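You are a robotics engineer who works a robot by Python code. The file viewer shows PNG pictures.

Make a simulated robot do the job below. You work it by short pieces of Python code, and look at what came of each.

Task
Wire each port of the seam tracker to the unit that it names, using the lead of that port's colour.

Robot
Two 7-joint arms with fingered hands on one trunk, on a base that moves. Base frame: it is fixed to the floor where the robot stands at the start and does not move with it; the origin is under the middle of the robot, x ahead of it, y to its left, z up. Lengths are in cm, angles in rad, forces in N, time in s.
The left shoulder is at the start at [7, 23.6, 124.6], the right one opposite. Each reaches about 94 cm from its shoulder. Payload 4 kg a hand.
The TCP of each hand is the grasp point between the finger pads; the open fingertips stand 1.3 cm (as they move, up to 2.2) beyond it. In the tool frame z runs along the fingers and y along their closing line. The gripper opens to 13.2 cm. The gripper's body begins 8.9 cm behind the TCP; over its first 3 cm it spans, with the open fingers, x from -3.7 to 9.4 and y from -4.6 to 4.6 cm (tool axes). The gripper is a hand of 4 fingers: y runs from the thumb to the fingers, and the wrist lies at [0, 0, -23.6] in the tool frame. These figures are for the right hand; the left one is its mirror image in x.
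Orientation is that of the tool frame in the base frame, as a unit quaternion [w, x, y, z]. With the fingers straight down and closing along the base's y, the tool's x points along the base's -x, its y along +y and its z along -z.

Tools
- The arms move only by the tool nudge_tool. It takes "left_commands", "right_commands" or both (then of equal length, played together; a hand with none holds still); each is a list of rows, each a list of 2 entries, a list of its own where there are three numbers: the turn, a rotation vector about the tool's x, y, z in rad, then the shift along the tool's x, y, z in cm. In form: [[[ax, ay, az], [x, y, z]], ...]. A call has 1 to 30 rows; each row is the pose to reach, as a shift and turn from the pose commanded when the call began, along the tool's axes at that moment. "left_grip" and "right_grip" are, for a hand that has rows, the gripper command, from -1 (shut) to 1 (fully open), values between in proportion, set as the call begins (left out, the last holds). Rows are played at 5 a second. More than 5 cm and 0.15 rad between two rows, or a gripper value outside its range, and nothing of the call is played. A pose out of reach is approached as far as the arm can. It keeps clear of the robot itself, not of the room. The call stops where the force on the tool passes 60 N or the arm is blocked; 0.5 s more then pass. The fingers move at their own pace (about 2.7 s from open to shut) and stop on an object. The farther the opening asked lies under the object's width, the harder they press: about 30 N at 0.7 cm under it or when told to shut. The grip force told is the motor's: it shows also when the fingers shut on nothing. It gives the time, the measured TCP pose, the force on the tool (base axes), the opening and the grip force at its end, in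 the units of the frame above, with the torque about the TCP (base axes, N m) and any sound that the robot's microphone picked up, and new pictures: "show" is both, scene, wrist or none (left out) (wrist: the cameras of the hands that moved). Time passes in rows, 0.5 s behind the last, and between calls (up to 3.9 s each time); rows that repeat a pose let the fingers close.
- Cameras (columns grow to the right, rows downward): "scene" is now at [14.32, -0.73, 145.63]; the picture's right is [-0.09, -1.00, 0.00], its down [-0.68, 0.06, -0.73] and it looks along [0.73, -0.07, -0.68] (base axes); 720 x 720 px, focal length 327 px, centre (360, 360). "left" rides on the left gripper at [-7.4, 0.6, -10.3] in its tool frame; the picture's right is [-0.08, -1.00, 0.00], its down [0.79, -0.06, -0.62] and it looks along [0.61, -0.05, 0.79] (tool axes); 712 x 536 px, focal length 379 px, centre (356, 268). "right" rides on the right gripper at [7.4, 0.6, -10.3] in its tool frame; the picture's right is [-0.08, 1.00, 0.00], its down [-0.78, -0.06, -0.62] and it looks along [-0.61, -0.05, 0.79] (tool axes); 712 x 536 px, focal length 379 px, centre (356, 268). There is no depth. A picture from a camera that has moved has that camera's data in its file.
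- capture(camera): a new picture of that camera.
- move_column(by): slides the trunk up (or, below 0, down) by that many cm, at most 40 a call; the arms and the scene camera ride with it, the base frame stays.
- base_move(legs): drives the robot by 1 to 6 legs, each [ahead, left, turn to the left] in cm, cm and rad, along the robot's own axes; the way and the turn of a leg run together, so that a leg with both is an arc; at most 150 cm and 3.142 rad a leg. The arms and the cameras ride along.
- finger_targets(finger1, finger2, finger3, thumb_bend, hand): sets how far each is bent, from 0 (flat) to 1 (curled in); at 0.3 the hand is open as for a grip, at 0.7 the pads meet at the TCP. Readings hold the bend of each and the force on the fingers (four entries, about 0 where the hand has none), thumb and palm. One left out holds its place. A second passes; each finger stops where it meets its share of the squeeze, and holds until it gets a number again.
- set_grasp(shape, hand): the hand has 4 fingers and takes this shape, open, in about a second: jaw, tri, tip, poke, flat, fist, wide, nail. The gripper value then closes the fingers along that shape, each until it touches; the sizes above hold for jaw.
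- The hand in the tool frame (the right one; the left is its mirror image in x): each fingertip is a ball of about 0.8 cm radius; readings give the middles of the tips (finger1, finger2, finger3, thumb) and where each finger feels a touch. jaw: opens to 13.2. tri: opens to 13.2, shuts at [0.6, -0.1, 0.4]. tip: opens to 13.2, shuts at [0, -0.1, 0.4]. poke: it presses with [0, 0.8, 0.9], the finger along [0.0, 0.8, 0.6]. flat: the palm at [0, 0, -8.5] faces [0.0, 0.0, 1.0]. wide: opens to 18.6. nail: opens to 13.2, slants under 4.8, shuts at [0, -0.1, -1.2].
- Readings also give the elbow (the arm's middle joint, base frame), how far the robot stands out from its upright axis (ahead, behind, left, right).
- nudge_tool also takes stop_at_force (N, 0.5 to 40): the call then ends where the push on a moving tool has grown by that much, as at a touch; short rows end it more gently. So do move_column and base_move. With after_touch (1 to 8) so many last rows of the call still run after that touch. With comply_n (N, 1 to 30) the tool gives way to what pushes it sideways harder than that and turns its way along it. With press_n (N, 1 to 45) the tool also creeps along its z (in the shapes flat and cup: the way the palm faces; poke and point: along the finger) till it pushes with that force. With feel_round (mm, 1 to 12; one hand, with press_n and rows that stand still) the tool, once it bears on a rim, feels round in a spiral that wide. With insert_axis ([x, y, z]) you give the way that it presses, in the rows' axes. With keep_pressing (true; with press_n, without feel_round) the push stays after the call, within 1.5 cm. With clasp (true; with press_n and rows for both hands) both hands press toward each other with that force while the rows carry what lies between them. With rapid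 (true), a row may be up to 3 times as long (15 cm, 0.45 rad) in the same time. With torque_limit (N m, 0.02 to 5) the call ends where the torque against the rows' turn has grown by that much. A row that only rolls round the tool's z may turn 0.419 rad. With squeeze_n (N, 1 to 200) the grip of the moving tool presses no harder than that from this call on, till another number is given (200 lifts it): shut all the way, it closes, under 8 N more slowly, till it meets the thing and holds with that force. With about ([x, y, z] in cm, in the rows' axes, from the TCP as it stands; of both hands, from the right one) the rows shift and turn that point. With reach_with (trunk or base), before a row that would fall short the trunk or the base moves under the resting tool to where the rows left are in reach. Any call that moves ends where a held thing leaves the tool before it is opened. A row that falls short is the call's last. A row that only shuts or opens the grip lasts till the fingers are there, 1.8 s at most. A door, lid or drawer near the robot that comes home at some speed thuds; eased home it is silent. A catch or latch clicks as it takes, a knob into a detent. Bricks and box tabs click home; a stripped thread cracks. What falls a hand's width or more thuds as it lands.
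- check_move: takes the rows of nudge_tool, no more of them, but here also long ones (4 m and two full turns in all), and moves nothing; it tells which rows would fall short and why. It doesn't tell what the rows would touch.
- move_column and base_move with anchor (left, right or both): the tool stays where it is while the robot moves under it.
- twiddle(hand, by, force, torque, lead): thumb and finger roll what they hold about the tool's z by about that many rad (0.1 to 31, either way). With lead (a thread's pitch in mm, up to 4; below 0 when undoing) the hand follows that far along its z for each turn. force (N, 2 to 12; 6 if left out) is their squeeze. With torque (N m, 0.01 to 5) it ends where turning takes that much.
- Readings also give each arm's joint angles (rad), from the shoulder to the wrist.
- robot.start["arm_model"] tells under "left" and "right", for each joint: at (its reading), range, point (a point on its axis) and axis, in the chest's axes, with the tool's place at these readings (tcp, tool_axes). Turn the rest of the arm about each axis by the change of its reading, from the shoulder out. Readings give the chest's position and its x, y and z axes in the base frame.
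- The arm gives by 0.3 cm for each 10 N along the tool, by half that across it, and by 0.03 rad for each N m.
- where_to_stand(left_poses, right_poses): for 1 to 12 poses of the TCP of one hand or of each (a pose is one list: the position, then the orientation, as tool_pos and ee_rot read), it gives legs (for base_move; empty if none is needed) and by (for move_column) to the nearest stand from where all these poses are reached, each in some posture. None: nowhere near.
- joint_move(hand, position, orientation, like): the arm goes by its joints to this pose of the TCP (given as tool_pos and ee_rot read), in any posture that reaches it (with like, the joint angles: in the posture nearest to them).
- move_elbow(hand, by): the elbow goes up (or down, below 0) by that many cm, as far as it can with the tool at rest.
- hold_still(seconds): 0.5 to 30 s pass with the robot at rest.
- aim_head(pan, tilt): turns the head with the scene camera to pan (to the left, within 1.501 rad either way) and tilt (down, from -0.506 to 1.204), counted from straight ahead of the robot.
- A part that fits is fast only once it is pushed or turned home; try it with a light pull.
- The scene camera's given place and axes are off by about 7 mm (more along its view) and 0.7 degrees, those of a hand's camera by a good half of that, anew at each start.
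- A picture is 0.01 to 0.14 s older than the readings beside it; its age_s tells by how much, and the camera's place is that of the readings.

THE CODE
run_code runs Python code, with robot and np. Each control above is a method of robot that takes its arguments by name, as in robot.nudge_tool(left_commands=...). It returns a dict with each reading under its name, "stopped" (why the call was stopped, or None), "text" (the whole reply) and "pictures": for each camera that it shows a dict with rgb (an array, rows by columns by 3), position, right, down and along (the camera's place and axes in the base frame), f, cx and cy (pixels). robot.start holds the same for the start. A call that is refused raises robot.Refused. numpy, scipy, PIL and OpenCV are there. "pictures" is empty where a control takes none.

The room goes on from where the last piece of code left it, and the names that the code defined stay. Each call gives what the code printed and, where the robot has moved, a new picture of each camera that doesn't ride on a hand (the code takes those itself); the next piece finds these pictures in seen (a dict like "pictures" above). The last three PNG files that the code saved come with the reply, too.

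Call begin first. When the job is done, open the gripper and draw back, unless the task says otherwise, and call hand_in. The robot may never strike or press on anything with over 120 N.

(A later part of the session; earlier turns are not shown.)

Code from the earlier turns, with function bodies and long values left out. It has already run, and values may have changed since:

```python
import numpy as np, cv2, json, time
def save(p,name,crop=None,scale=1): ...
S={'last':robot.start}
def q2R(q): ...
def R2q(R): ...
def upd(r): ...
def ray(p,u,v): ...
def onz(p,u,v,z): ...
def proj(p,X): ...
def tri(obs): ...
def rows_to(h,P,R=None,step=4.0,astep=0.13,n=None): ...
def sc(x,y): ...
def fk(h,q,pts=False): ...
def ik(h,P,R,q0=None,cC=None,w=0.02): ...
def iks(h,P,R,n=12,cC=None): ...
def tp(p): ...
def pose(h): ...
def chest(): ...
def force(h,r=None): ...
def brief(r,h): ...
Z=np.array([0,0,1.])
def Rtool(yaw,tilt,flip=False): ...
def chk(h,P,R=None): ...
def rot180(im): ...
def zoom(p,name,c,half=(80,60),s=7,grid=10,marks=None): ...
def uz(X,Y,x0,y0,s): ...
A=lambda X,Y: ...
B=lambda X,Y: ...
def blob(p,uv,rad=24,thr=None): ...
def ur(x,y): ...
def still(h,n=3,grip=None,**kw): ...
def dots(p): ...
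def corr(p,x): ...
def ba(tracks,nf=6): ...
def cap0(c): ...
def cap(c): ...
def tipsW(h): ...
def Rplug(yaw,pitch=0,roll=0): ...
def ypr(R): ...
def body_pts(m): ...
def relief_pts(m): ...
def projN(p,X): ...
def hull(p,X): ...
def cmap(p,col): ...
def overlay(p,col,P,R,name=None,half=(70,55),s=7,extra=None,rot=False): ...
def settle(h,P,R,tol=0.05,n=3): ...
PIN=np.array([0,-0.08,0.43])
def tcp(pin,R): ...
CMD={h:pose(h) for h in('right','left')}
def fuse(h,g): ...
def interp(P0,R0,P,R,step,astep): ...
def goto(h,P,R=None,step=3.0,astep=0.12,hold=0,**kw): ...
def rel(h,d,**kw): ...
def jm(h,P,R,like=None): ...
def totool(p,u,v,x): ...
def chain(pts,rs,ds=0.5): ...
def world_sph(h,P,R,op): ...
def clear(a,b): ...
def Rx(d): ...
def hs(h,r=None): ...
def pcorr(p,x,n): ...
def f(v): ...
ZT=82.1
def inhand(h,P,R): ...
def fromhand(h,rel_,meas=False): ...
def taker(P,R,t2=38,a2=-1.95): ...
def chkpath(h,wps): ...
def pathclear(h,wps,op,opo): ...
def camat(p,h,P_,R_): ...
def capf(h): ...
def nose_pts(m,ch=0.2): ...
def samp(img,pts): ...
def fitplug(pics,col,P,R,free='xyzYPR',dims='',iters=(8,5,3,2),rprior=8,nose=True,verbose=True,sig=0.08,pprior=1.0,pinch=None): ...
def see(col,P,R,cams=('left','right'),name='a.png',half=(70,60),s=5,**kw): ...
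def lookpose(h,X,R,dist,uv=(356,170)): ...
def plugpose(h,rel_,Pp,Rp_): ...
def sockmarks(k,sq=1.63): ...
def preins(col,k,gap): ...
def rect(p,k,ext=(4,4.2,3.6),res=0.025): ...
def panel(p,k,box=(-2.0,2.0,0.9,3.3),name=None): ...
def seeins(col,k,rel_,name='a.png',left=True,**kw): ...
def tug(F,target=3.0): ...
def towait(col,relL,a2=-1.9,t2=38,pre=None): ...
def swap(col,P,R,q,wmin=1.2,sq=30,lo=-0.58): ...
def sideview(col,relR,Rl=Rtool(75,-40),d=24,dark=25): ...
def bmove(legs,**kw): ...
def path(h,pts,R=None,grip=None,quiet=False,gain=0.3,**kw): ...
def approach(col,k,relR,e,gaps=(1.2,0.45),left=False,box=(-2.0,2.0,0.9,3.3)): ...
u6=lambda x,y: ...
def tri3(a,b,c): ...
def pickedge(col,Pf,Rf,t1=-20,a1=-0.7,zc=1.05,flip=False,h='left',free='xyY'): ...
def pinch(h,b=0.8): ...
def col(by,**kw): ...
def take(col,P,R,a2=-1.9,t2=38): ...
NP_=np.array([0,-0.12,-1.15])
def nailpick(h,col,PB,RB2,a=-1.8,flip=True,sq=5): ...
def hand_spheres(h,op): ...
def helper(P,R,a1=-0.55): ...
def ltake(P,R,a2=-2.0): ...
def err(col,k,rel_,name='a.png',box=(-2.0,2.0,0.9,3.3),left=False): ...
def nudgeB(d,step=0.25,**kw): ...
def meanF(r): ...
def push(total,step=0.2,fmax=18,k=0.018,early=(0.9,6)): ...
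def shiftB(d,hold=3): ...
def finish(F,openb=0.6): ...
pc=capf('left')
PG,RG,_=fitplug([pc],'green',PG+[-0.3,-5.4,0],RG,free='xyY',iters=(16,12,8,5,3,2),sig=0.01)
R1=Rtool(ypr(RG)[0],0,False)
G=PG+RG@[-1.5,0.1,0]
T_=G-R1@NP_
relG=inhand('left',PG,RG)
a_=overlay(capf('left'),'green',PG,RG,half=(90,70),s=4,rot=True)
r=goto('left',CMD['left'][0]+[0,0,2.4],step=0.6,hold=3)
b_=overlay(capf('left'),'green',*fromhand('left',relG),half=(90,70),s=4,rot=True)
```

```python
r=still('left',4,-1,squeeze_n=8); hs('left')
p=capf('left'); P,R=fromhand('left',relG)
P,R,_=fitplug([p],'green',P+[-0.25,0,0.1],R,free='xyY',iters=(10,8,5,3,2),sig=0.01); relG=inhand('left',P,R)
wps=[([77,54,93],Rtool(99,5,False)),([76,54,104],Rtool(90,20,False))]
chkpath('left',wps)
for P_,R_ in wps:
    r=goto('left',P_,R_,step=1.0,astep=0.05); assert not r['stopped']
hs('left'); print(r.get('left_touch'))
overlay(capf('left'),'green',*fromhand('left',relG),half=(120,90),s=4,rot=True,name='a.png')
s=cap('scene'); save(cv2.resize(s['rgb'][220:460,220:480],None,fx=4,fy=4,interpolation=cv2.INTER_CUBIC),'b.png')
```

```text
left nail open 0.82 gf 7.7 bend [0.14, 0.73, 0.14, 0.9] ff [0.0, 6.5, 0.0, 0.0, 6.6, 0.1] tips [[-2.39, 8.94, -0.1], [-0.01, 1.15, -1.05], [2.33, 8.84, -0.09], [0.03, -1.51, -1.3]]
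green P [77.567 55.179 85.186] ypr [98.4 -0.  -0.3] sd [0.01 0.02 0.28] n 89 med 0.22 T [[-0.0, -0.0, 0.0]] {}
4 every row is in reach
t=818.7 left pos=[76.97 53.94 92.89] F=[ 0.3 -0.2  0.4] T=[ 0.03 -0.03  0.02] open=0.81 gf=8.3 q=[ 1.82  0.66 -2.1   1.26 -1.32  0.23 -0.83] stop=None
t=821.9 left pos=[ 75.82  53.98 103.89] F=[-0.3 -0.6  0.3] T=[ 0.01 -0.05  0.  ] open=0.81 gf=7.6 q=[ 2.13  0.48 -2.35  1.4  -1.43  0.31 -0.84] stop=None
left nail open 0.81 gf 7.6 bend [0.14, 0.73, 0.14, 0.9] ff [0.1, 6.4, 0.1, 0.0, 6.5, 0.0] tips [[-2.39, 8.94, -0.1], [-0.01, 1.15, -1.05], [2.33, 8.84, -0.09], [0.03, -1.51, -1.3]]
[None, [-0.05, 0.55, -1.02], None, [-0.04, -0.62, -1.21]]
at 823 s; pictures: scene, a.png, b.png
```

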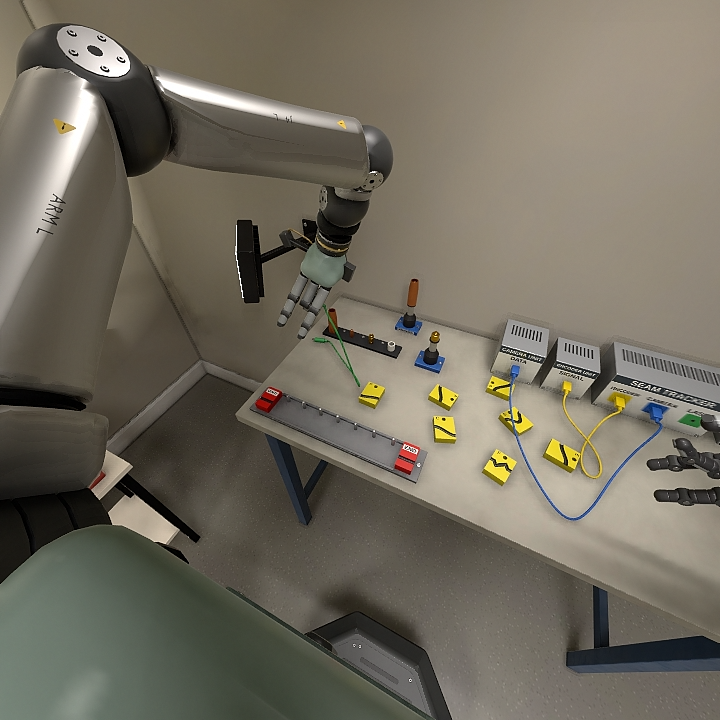

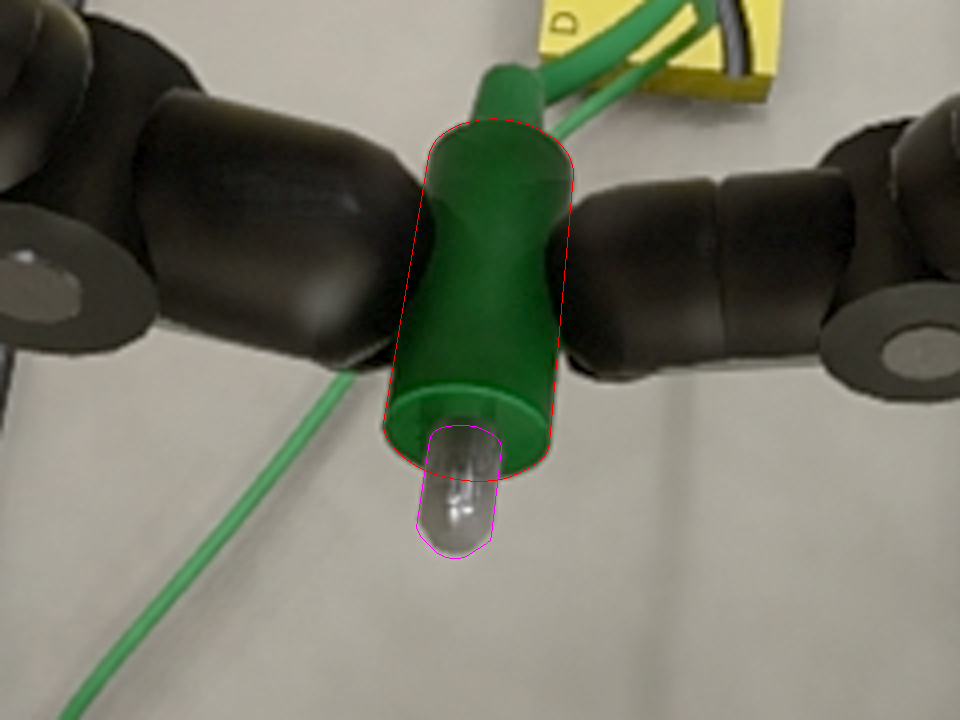

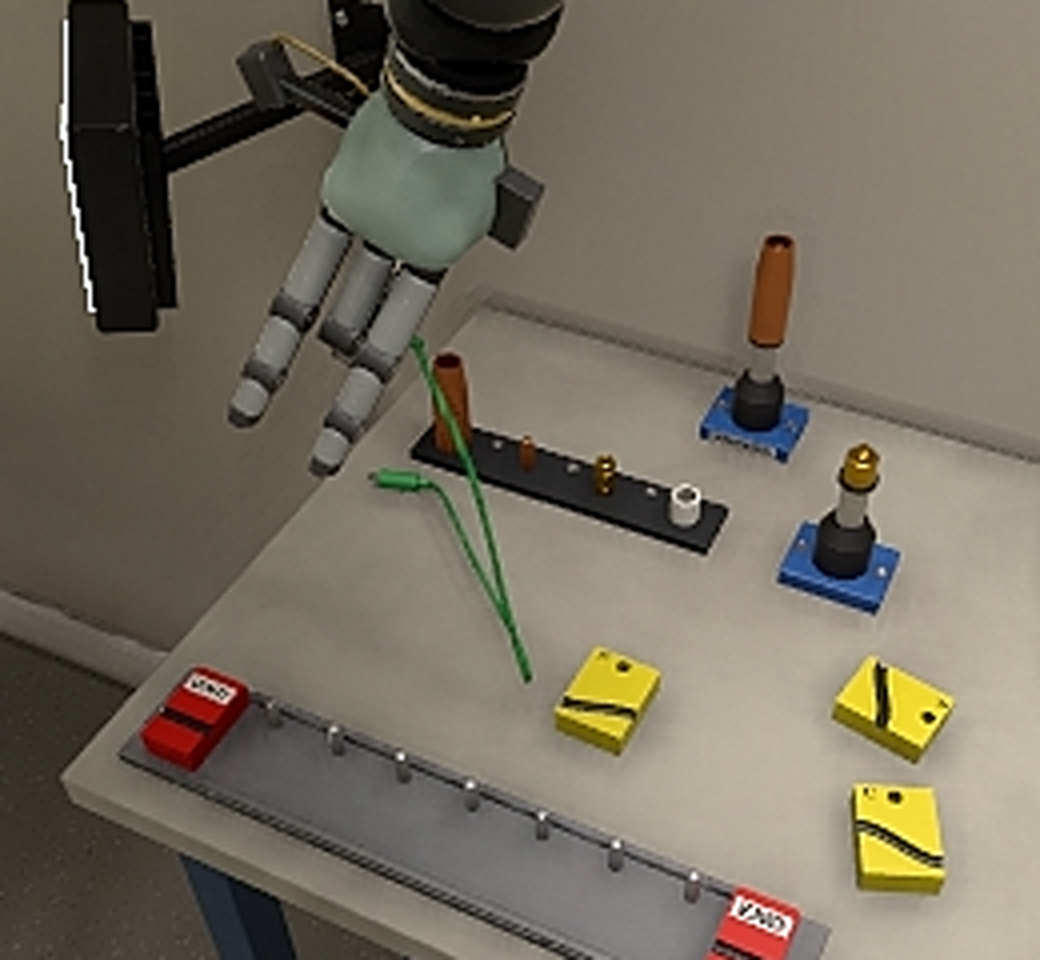

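```python
ims=[]
for k in range(2):
    r=col(10,stop_at_force=8); hs('left')
    s=cap('scene'); c=proj(s,[77,52,95]).astype(int); ims.append(cv2.resize(s['rgb'][c[1]-150:c[1]+90,c[0]-100:c[0]+100],None,fx=4,fy=4,interpolation=cv2.INTER_CUBIC))
save(np.hstack(ims),'b.png')
overlay(capf('left'),'green',*fromhand('left',relG),half=(200,150),s=2,rot=True,name='a.png');
```

```text
t=832.0 right pos=[ 63.39  -5.82 121.92] F=[ 0.3 -0.2 -0.4] T=[ 0.01  0.01 -0.03] open=2.8 gf=0.0 q=[ 1.62  1.37 -2.    1.76  0.14  1.22 -1.79] stop=None
t=832.0 left pos=[ 76.07  53.89 113.99] F=[-0.2  0.1  0.7] T=[-0.02  0.02  0.01] open=0.81 gf=7.9 q=[ 2.14  0.48 -2.37  1.41 -1.41  0.32 -0.83] stop=None
[-83.4, 10.6]
left nail open 0.81 gf 7.9 bend [0.14, 0.73, 0.14, 0.9] ff [0.0, 6.2, 0.0, 0.0, 6.5, 0.1] tips [[-2.39, 8.94, -0.1], [-0.01, 1.15, -1.05], [2.33, 8.84, -0.09], [0.03, -1.51, -1.3]]
t=839.1 right pos=[ 63.47  -5.79 131.86] F=[ 0.5 -0.  -0.2] T=[ 0.02  0.03 -0.01] open=2.8 gf=0.1 q=[ 1.63  1.37 -2.    1.76  0.15  1.22 -1.79] stop=None
t=839.1 left pos=[ 75.93  54.05 123.86] F=[-0.6  1.  -0.3] T=[-0.01 -0.    0.02] open=0.81 gf=8.0 q=[ 2.14  0.48 -2.37  1.41 -1.41  0.32 -0.83] stop=None
[-93.4, 0.6]
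left nail open 0.81 gf 8.0 bend [0.14, 0.73, 0.14, 0.9] ff [0.1, 6.3, 0.0, 0.0, 6.3, 0.1] tips [[-2.39, 8.94, -0.1], [-0.01, 1.15, -1.05], [2.33, 8.84, -0.09], [0.03, -1.51, -1.3]]
at 841 s; pictures: scene, b.png, a.png
```

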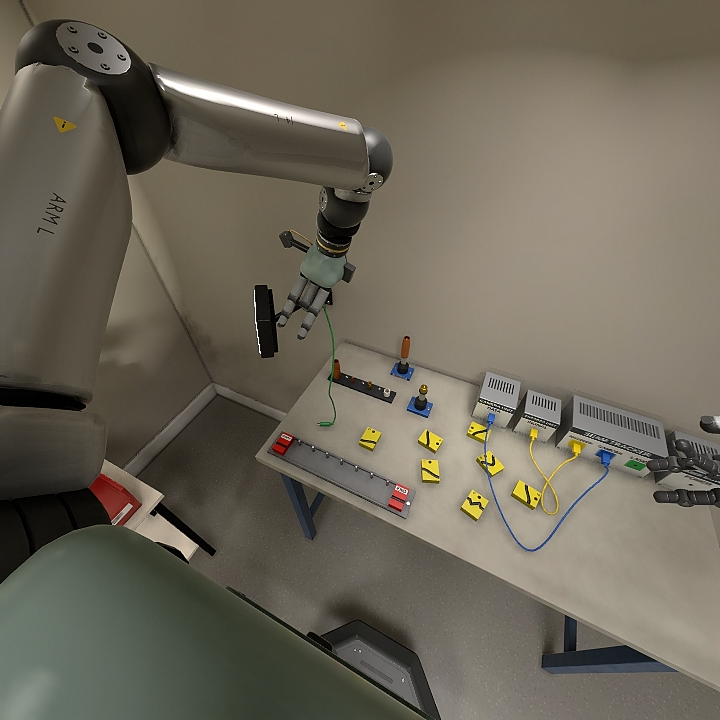

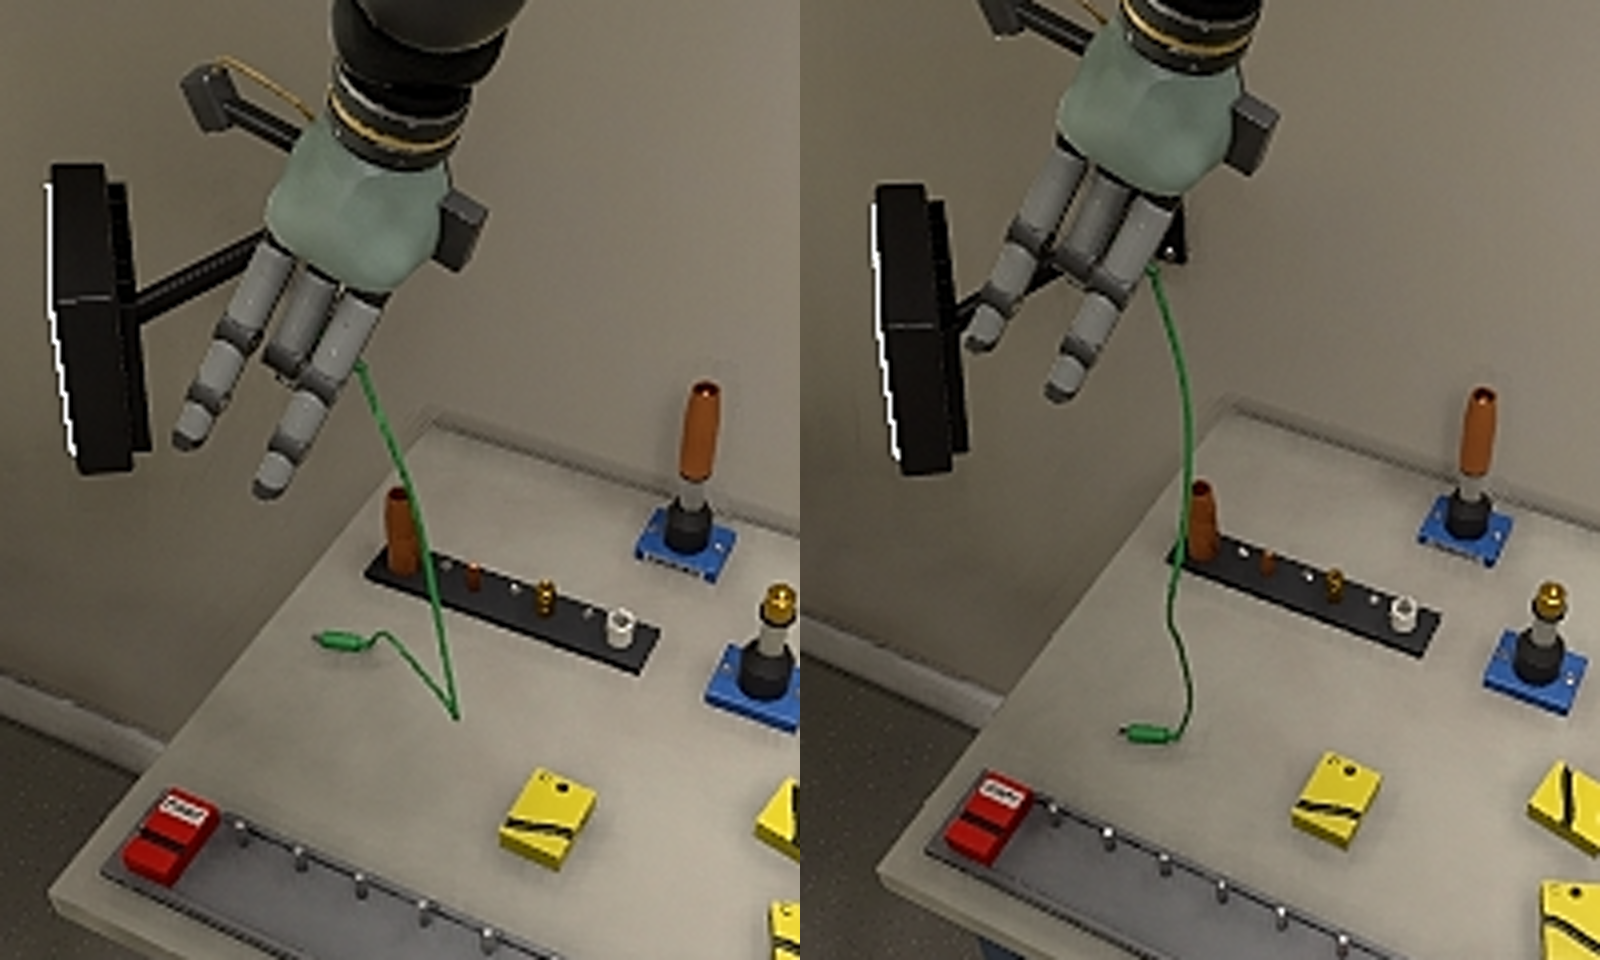

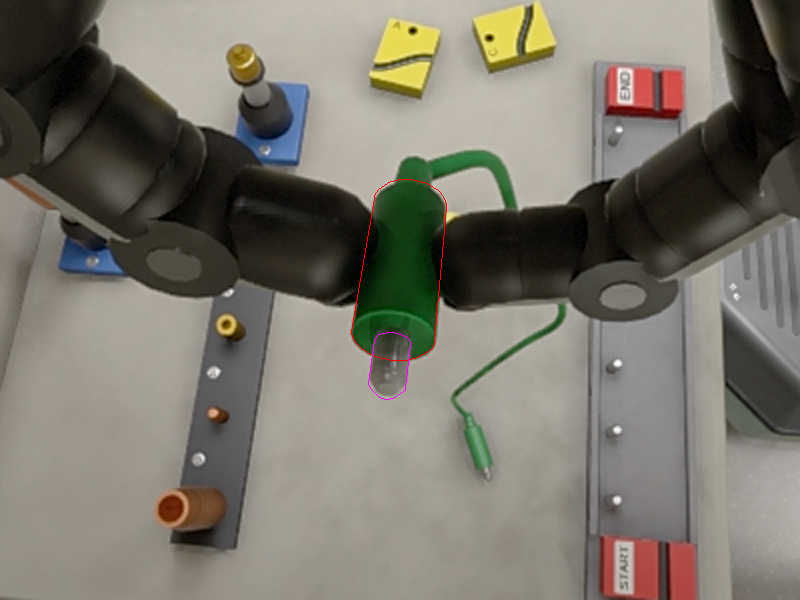

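```python
wps=[([76,54,131],Rtool(75,30,False)),([76,54,142],Rtool(55,45,False))]
chkpath('left',wps)
ims=[]
for P_,R_ in wps:
    r=goto('left',P_,R_,step=0.5,astep=0.03); assert not r['stopped']
    s=cap('scene'); c=proj(s,[77,52,95]).astype(int); ims.append(cv2.resize(s['rgb'][c[1]-200:c[1]+70,c[0]-100:c[0]+100],None,fx=3.5,fy=3.5,interpolation=cv2.INTER_CUBIC))
hs('left'); save(np.hstack(ims),'b.png')
overlay(capf('left'),'green',*fromhand('left',relG),half=(250,200),s=2,rot=True,name='a.png');
```

```text
4 every row is in reach
t=849.0 left pos=[ 76.    53.99 130.97] F=[-0.8  0.3 -0.1] T=[ 0.05 -0.02 -0.01] open=0.78 gf=8.3 q=[ 2.31  0.41 -2.44  1.55 -1.43  0.26 -0.99] stop=None
t=854.4 left pos=[ 76.02  54.06 142.06] F=[ 0.5  0.7 -0.3] T=[-0.01  0.03  0.  ] open=0.77 gf=7.9 q=[ 2.61  0.38 -2.51  1.79 -1.37  0.11 -1.16] stop=None
left nail open 0.77 gf 7.9 bend [0.14, 0.73, 0.14, 0.89] ff [0.0, 6.3, 0.0, 0.1, 6.2, 0.1] tips [[-2.39, 8.94, -0.1], [0.06, 0.98, -1.07], [2.33, 8.84, -0.09], [0.03, -1.51, -1.3]]
at 856 s; pictures: scene, b.png, a.png
```

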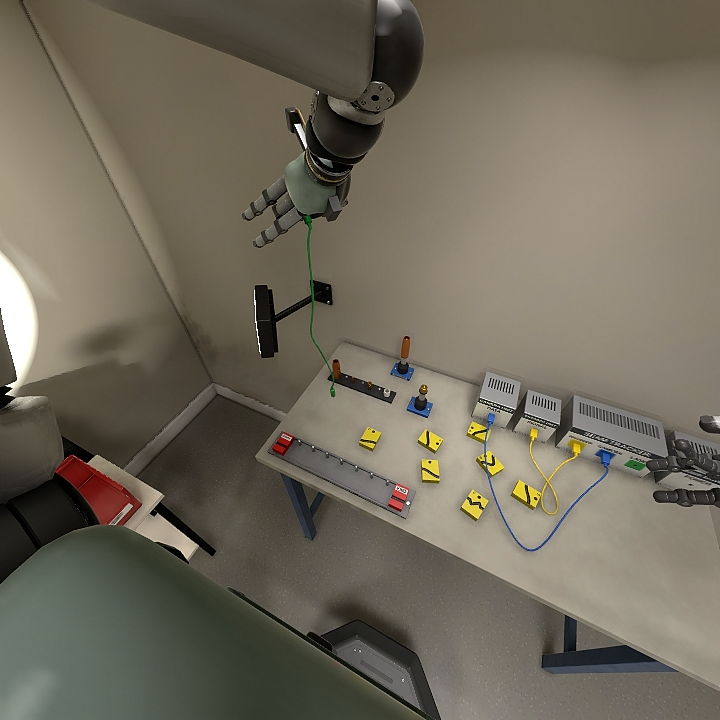

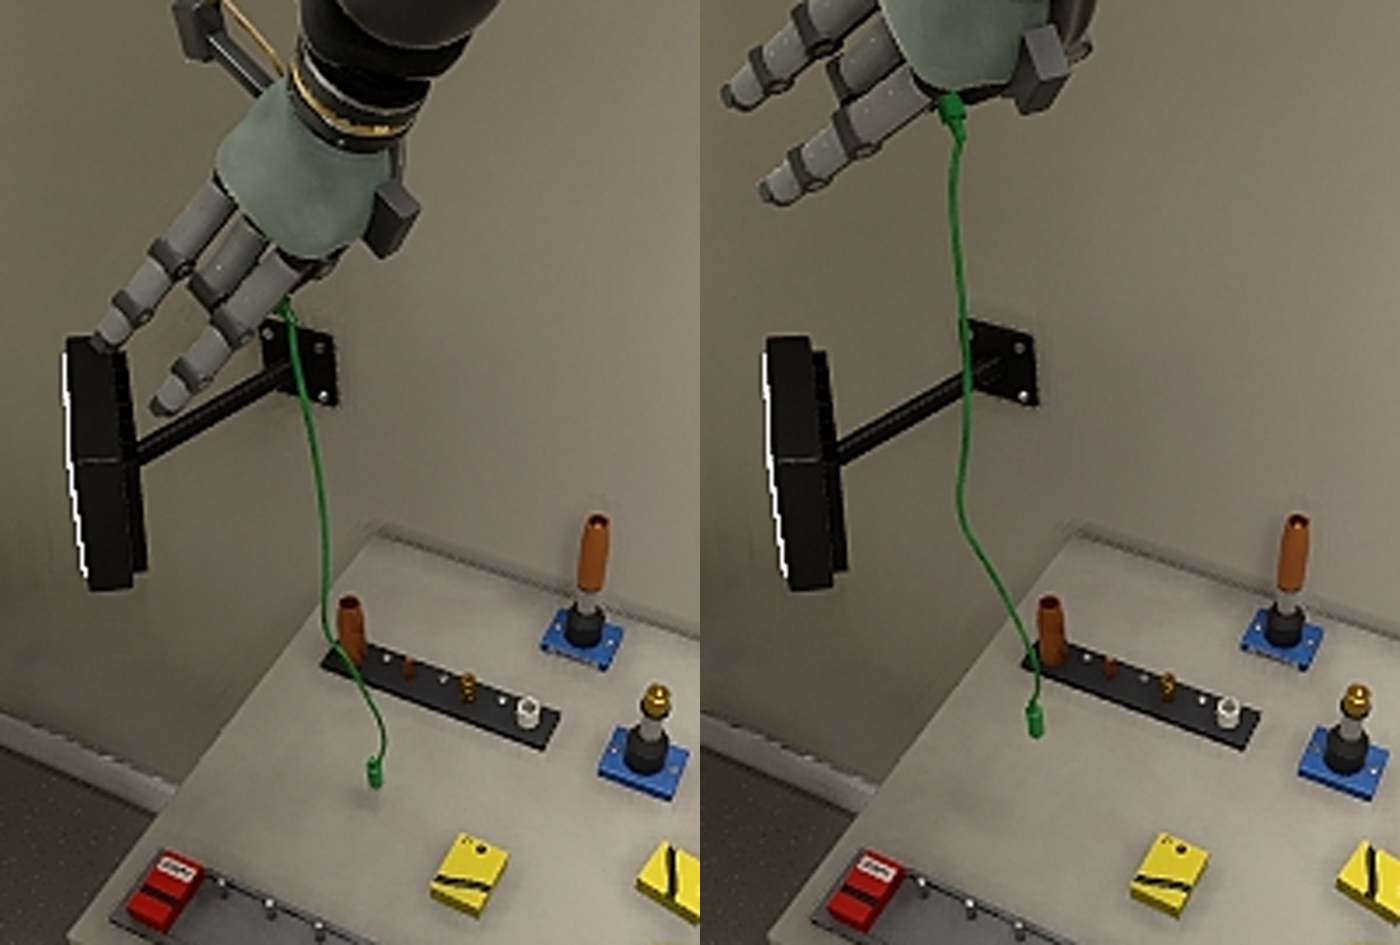

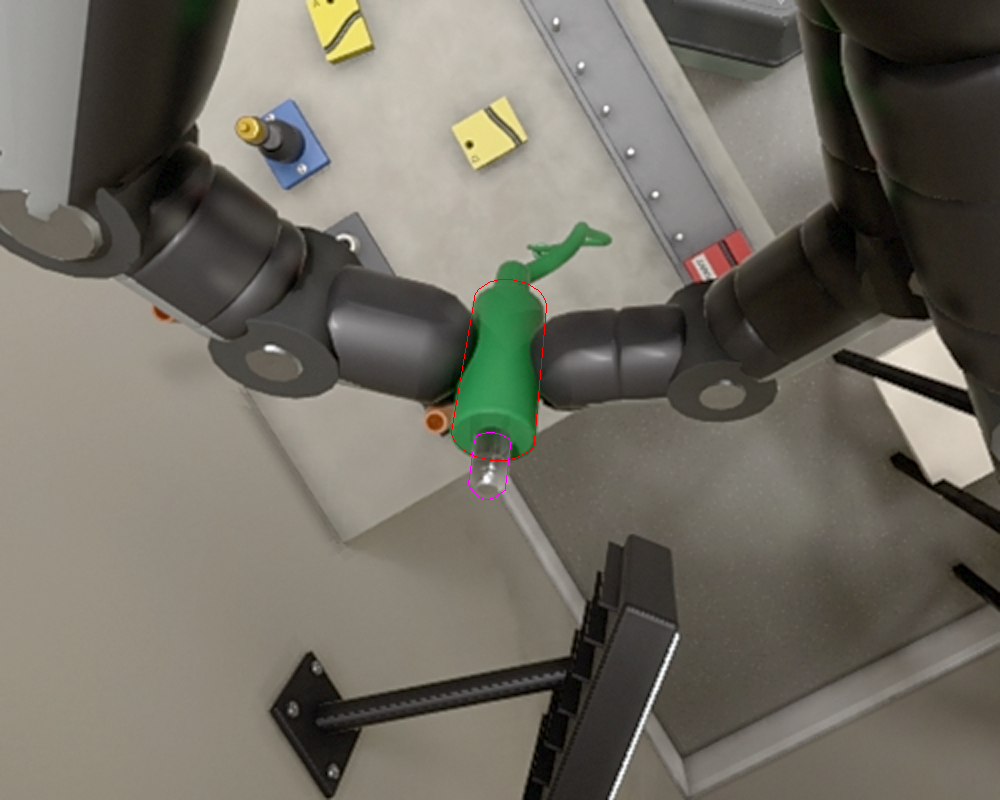

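```python
r=bmove([[0,-45,0]]); hs('left'); print(r.get('left_touch'))
r=upd(robot.aim_head(pan=0.1,tilt=0.8))
wl=[([76,-12,143],Rtool(10,52,False))]; chkpath('left',wl)
wr=[([63,-50,122],Rplug(90,0,-45)@Rtool(0,38)),([64,-46,115],Rtool(60,25)),([65,-42,110],Rtool(-20,0)),([66,-38,107],Rtool(100,15,True)),([67,-30,104],Rtool(65,52,True))]
chkpath('right',wr)
```

```text
t=863.5 right pos=[ 63.33 -51.02 131.92] F=[-0.3  0.1  0.2] T=[-0.03 -0.02  0.01] open=2.8 gf=0.0 q=[ 1.62  1.37 -2.    1.76  0.15  1.22 -1.79] stop=None
t=863.5 left pos=[ 75.93   8.76 142.2 ] F=[-0.5  0.4 -0.2] T=[ 0.03 -0.01  0.04] open=0.74 gf=7.7 q=[ 2.6   0.37 -2.51  1.79 -1.37  0.12 -1.17] stop=None
base [ 14.647 -27.258] -0.18
left nail open 0.74 gf 7.7 bend [0.14, 0.74, 0.14, 0.89] ff [0.0, 6.0, 0.0, 0.0, 6.1, 0.0] tips [[-2.39, 8.94, -0.1], [0.06, 0.98, -1.07], [2.33, 8.84, -0.09], [0.03, -1.51, -1.3]]
[None, [-0.02, 0.51, -1.03], None, [0.03, -0.7, -1.05]]
3 every row is in reach
20 right hand would fall short: row 12, 13, 14, 15, 16, 17, 18, 19, 20 (row 12: joint 3, 5 at its end (1 is at the shoulder); short by 0.4 cm and 1.571 rad; another posture of the arm reaches the last pose; with reach_with the robot looks for a place from which the rows are in reach)
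at 866 s; pictures: scene
```

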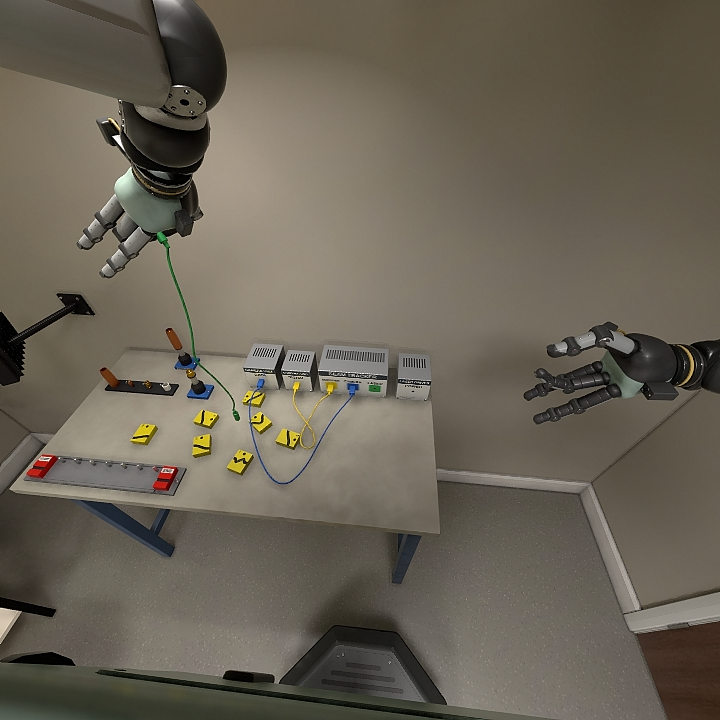

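```python
r=goto('left',[76,-14,143],Rtool(10,52,False),step=1.2,astep=0.05); hs('left')
sol=iks('right',[64,-44,112],Rtool(50,52,True),n=10); print([(o[0].round(2).tolist(),round(o[1],2),o[2].round(0).tolist()) for o in sol])
r=jm('right',[64,-44,112],Rtool(50,52,True),like=sol[0][0]); hs('left')
pl=capf('left'); pr=capf('right'); s=cap('scene')
save(np.hstack([overlay(pl,'green',*fromhand('left',relG),half=(178,134),s=2,rot=True),pr['rgb']]),'a.png')
```

```text
t=874.3 left pos=[ 76.03 -13.89 142.83] F=[0.9 0.9 0.3] T=[ 0.    0.   -0.02] open=0.65 gf=8.2 q=[ 2.57  0.38 -2.14  2.08 -1.2  -0.16 -1.37] stop=None
left nail open 0.65 gf 8.2 bend [0.14, 0.73, 0.14, 0.9] ff [0.0, 6.2, 0.0, 0.1, 6.1, 0.0] tips [[-2.39, 8.94, -0.1], [0.06, 0.98, -1.07], [2.33, 8.84, -0.09], [-0.02, -1.43, -1.34]]
[([0.05, 0.97, -0.22, 2.22, -0.89, -0.29, 2.65], np.float64(0.29), [26.0, -80.0, 125.0])]
t=881.0 right pos=[ 64.06 -44.07 112.03] F=[-0.2  1.1 -0.1] T=[ 0.    0.   -0.01] open=2.8 gf=0.0 q=[ 0.04  0.98 -0.22  2.23 -0.88 -0.29  2.66] stop=None
left nail open 0.64 gf 8.1 bend [0.14, 0.74, 0.14, 0.9] ff [0.0, 6.6, 0.1, 0.0, 6.7, 0.0] tips [[-2.39, 8.94, -0.1], [0.06, 0.98, -1.07], [2.33, 8.84, -0.09], [-0.02, -1.43, -1.34]]
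at 881 s; pictures: scene, a.png
```

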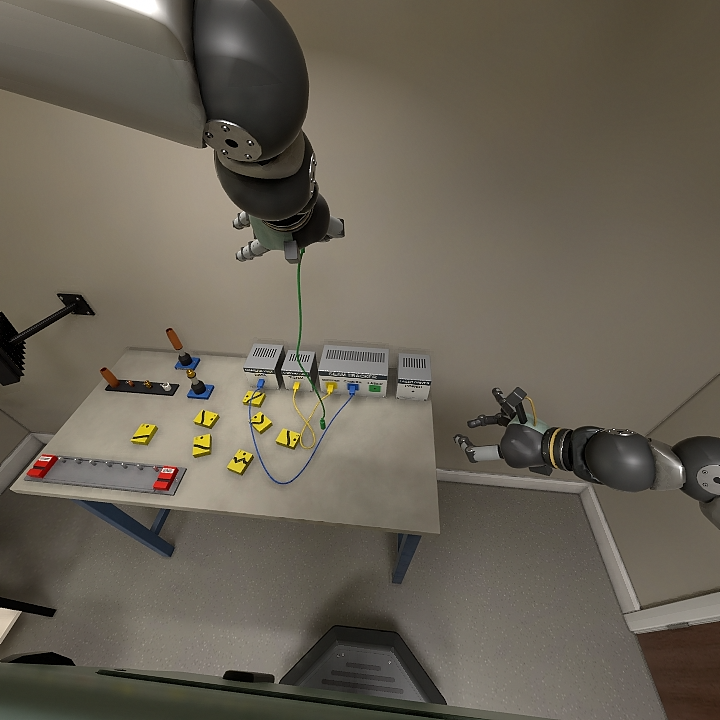

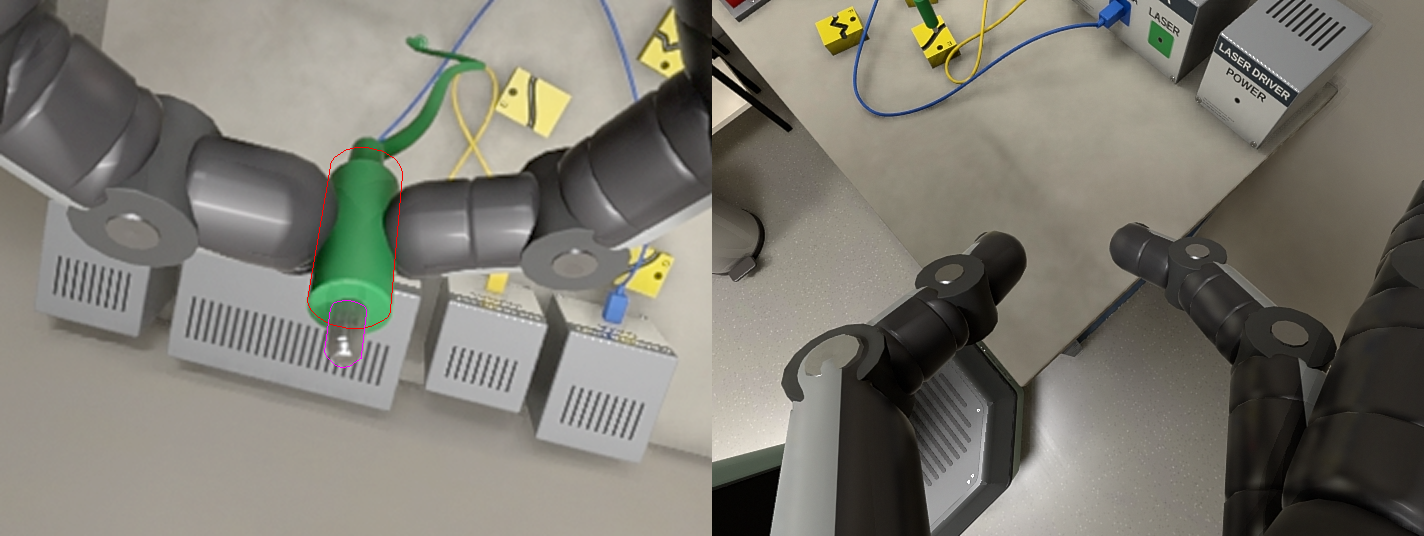

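```python
def blob(p,c,rad=14):
    M=cmap(p,'green'); m=(M>0.12).astype(np.uint8); 
    y0,x0=max(0,c[1]-rad),max(0,c[0]-rad); d=cv2.distanceTransform(m,cv2.DIST_L2,3)[y0:c[1]+rad,x0:c[0]+rad]
    w=np.clip(d-0.55*d.max(),0,None); ys,xs=np.indices(d.shape); return x0+(w*xs).sum()/w.sum(),y0+(w*ys).sum()/w.sum()
a=blob(s,(323,424),10); b=blob(pr,(216,15),20); X,res=tri([(s,*a),(pr,*b)]); print(a,b,X,res)
Rd=Rtool(55,72,True); W=lookpose('right',X,Rd,19,uv=(356,130)); print(W,W-X); chkpath('right',[(W,Rd)])
r=goto('right',W,Rd,step=2.5,hold=2); p1=capf('right'); hs('left')
save(p1['rgb'],'a.png',scale=1.6); print(proj(p1,X))
```

```text
(np.float64(322.20937661070667), np.float64(423.46563712492366)) (np.float64(213.36519841409108), np.float64(9.482298121432573)) [ 73.187 -12.844  95.873] [0.2318291485860475, 0.23182914858604178]
[ 68.389 -19.711  97.268] [-4.798 -6.867  1.395]
4 every row is in reach
t=884.9 right pos=[ 68.44 -19.62  97.28] F=[-0.4  0.   0.5] T=[-0.01  0.03 -0.01] open=2.8 gf=0.0 q=[ 0.1   0.29 -0.63  1.56 -0.39 -0.12  1.81] stop=None
left nail open 0.67 gf 7.5 bend [0.14, 0.74, 0.14, 0.9] ff [0.0, 6.9, 0.0, 0.1, 7.3, 0.1] tips [[-2.39, 8.94, -0.1], [0.06, 0.98, -1.07], [2.33, 8.84, -0.09], [-0.02, -1.43, -1.34]]
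[355.863 130.329]
at 885 s; pictures: scene, a.png
```

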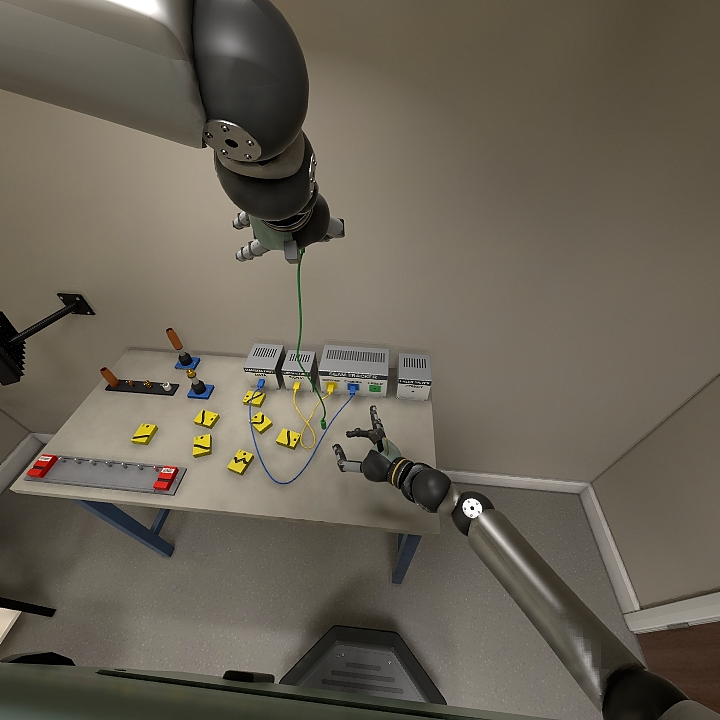

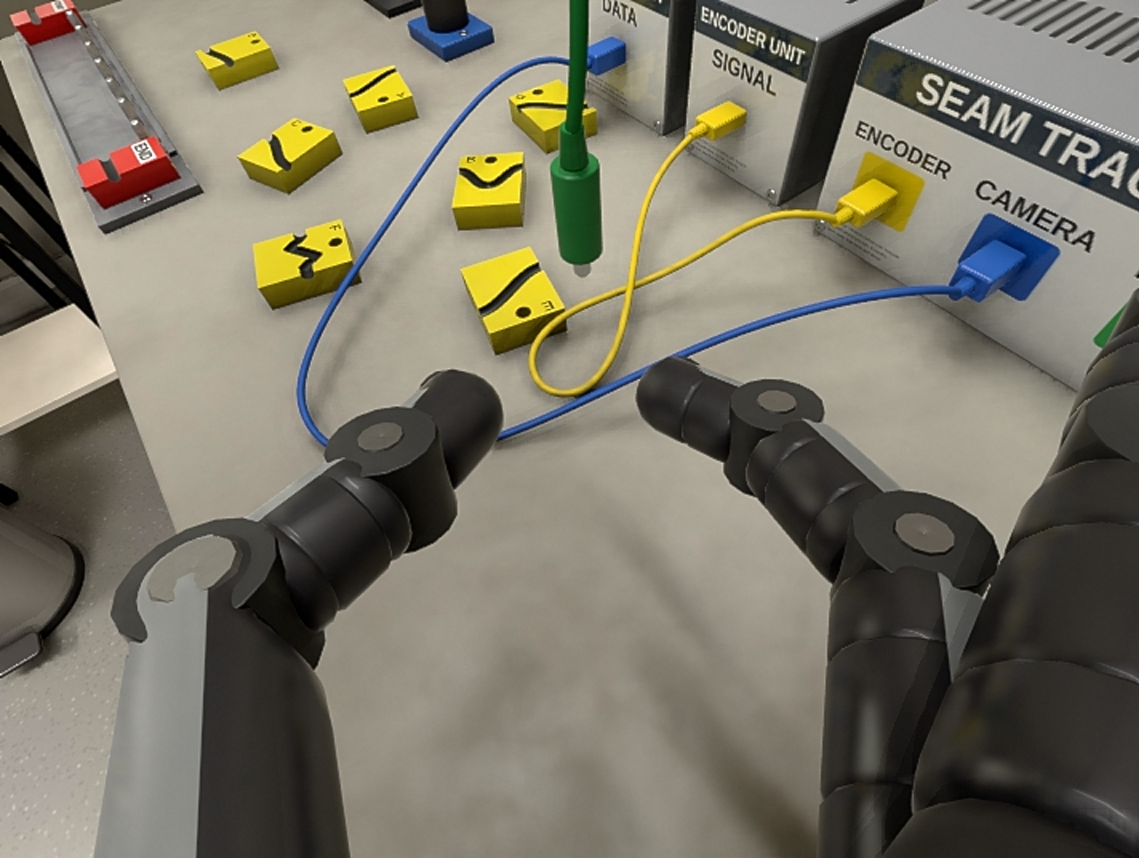

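```python
def fitQ(pics,col,P,Q,**kw):
    ps=[]
    for p in pics:
        q=dict(p)
        for k in('position','right','down','along'): q[k]=Q.T@np.array(p[k])
        ps.append(q)
    kw.setdefault('free','xyzYP')
    P1,R1,m=fitplug(ps,col,Q.T@P,np.eye(3),**kw); S['T']=S['T']@Q.T
    return Q@P1,Q@R1,m
def Qdown(psi):
    f=np.array([np.cos(np.radians(psi)),np.sin(np.radians(psi)),0]); x=-Z; z=-f; return np.c_[x,np.cross(z,x),z]
Rd=Rtool(100,75,True); W=lookpose('right',X,Rd,18,uv=(356,130)); chkpath('right',[(W,Rd)])
r=goto('right',W,Rd,step=2.5,hold=2); p2=capf('right'); hs('left')
c=proj(p2,X).astype(int); print(blob(p2,c,40))
for i in range(2):
    upd(robot.hold_still(seconds=0.5)); p2=capf('right'); print(blob(p2,c,40))
P,R,_=fitQ([p1,p2],'green',X-[0,0,1.4],Qdown(60),iters=(16,12,8,5,3,2),rprior=20); print(P,R[:,0])
save(np.hstack([overlay(p,'green',P+t,R,half=(60,70),s=5) for p,t in zip([p1,p2],S['T'])]),'a.png')
```

```text
3 every row is in reach
t=887.4 right pos=[ 74.61 -20.29  96.3 ] F=[-0.2  0.2  0.5] T=[0.02 0.   0.01] open=2.8 gf=0.1 q=[ 0.93 -0.06 -1.87  0.12 -0.    1.36  2.5 ] stop=None
left nail open 0.67 gf 8.0 bend [0.14, 0.74, 0.14, 0.9] ff [0.0, 6.9, 0.0, 0.0, 7.2, 0.0] tips [[-2.39, 8.94, -0.1], [0.06, 0.98, -1.07], [2.33, 8.84, -0.09], [-0.02, -1.43, -1.34]]
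(np.float64(340.309911484527), np.float64(134.62235756382222))
(np.float64(340.5951074987531), np.float64(133.48187026786053))
(np.float64(339.790483399019), np.float64(133.53026320525373))
green P [-95.124  69.975 -24.355] ypr [-0.1 -0.1  0. ] sd [0.09 0.07 0.09 0.43 0.71] n 171 med 0.17 T [[-0.03, -0.03, -0.02], [0.03, 0.03, 0.02]] {}
[ 72.777 -13.895  95.124] [ 0.     0.002 -1.   ]
at 888 s; pictures: scene, a.png
```

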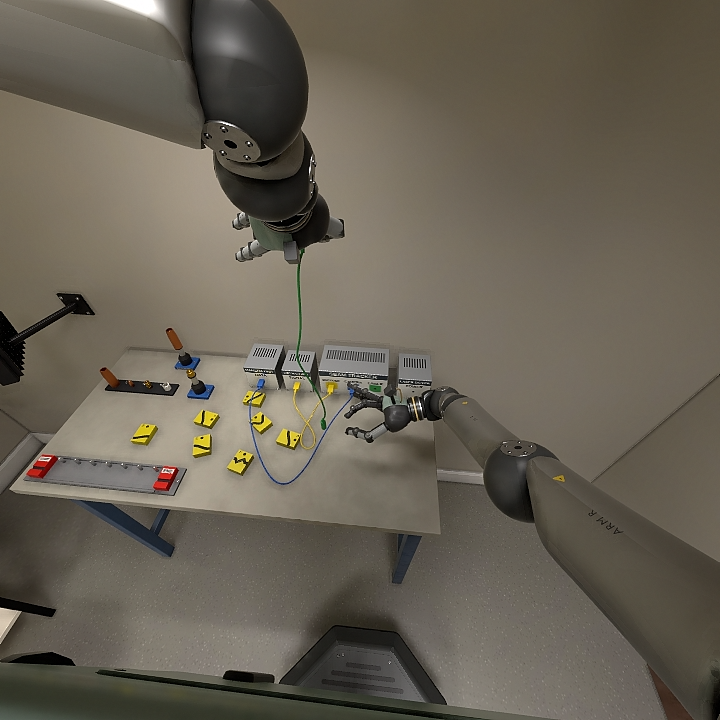

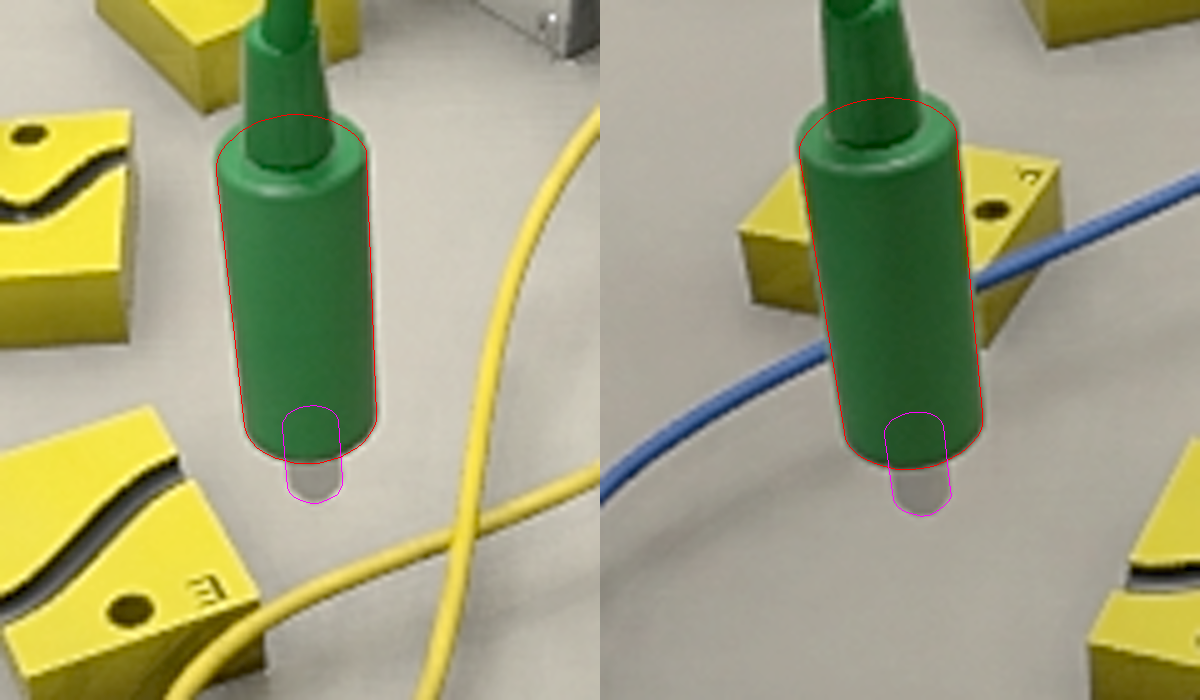

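```python
R=Qdown(50); P2,R2=taker(P,R,38,-1.85)
wps=[(P2-7*R2[:,2],R2),(P2-3*R2[:,2],R2)]; chkpath('right',wps)
r=goto('right',*wps[0],step=2.5); r=goto('right',*wps[1],step=1.5,hold=2); p3=capf('right')
P,R_,_=fitQ([p1,p2,p3],'green',P,R,free='xyz',iters=(8,5,3,2)); P=P+S['T'][2]
P2,R2=taker(P,R,38,-1.85)
r=goto('right',P2,R2,step=0.6,hold=2); p4=capf('right'); hs('right'); hs('left')
P4,_,_=fitQ([p4],'green',P,R,free='xyz',iters=(8,5,3,2),pprior=0.12,sig=0.01)
q=R.T@(CMD['right'][0]+CMD['right'][1]@PIN-P4); print('pinch in plug frame',q)
save(np.hstack([overlay(p3,'green',P,R,half=(90,70),s=4),overlay(p4,'green',P4,R,half=(90,70),s=4)]),'a.png')
```

```text
5 every row is in reach
t=890.7 right pos=[ 68.79 -18.37 101.67] F=[-0.4 -0.2  0. ] T=[ 0.01  0.03 -0.01] open=2.8 gf=0.1 q=[ 0.97  0.52 -1.65  1.8  -0.18 -0.61  2.82] stop=None
t=892.1 right pos=[ 70.91 -15.95  99.07] F=[-0.4  0.   1. ] T=[-0.03  0.    0.  ] open=2.8 gf=0.0 q=[ 0.84  0.43 -1.51  1.64 -0.2  -0.56  2.68] stop=None
green P [-95.189  64.736 -36.127] ypr [ 0. -0.  0.] sd [0.08 0.05 0.07] n 232 med 0.16 T [[-0.0, -0.08, 0.01], [0.04, 0.02, 0.04], [-0.04, 0.06, -0.06]] {}
t=893.6 right pos=[ 72.74 -14.28  97.29] F=[0.4 0.2 0.8] T=[0.01 0.02 0.  ] open=2.8 gf=0.1 q=[ 0.83  0.35 -1.5   1.51 -0.2  -0.51  2.66] stop=None
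right tip open 2.8 gf 0.1 bend [0.02, 0.62, 0.02, 0.61] ff [0.0, 0.1, 0.0, 0.0, 0.0, 0.0] tips [[2.3, 10.1, -1.07], [-0.03, 2.1, 0.47], [-2.34, 10.18, -1.28], [0.0, -2.3, 0.33]]
left nail open 0.67 gf 7.7 bend [0.14, 0.74, 0.14, 0.9] ff [0.0, 6.9, 0.1, 0.0, 7.3, 0.0] tips [[-2.39, 8.94, -0.1], [0.06, 0.98, -1.07], [2.33, 8.84, -0.09], [-0.02, -1.43, -1.34]]
green P [-95.324  64.704 -36.197] ypr [ 0. -0.  0.] sd [0.09 0.01 0.03] n 55 med 0.14 T [[-0.0, -0.0, -0.0]] {}
pinch in plug frame [-1.742  0.097  0.021]
at 894 s; pictures: scene, a.png
```

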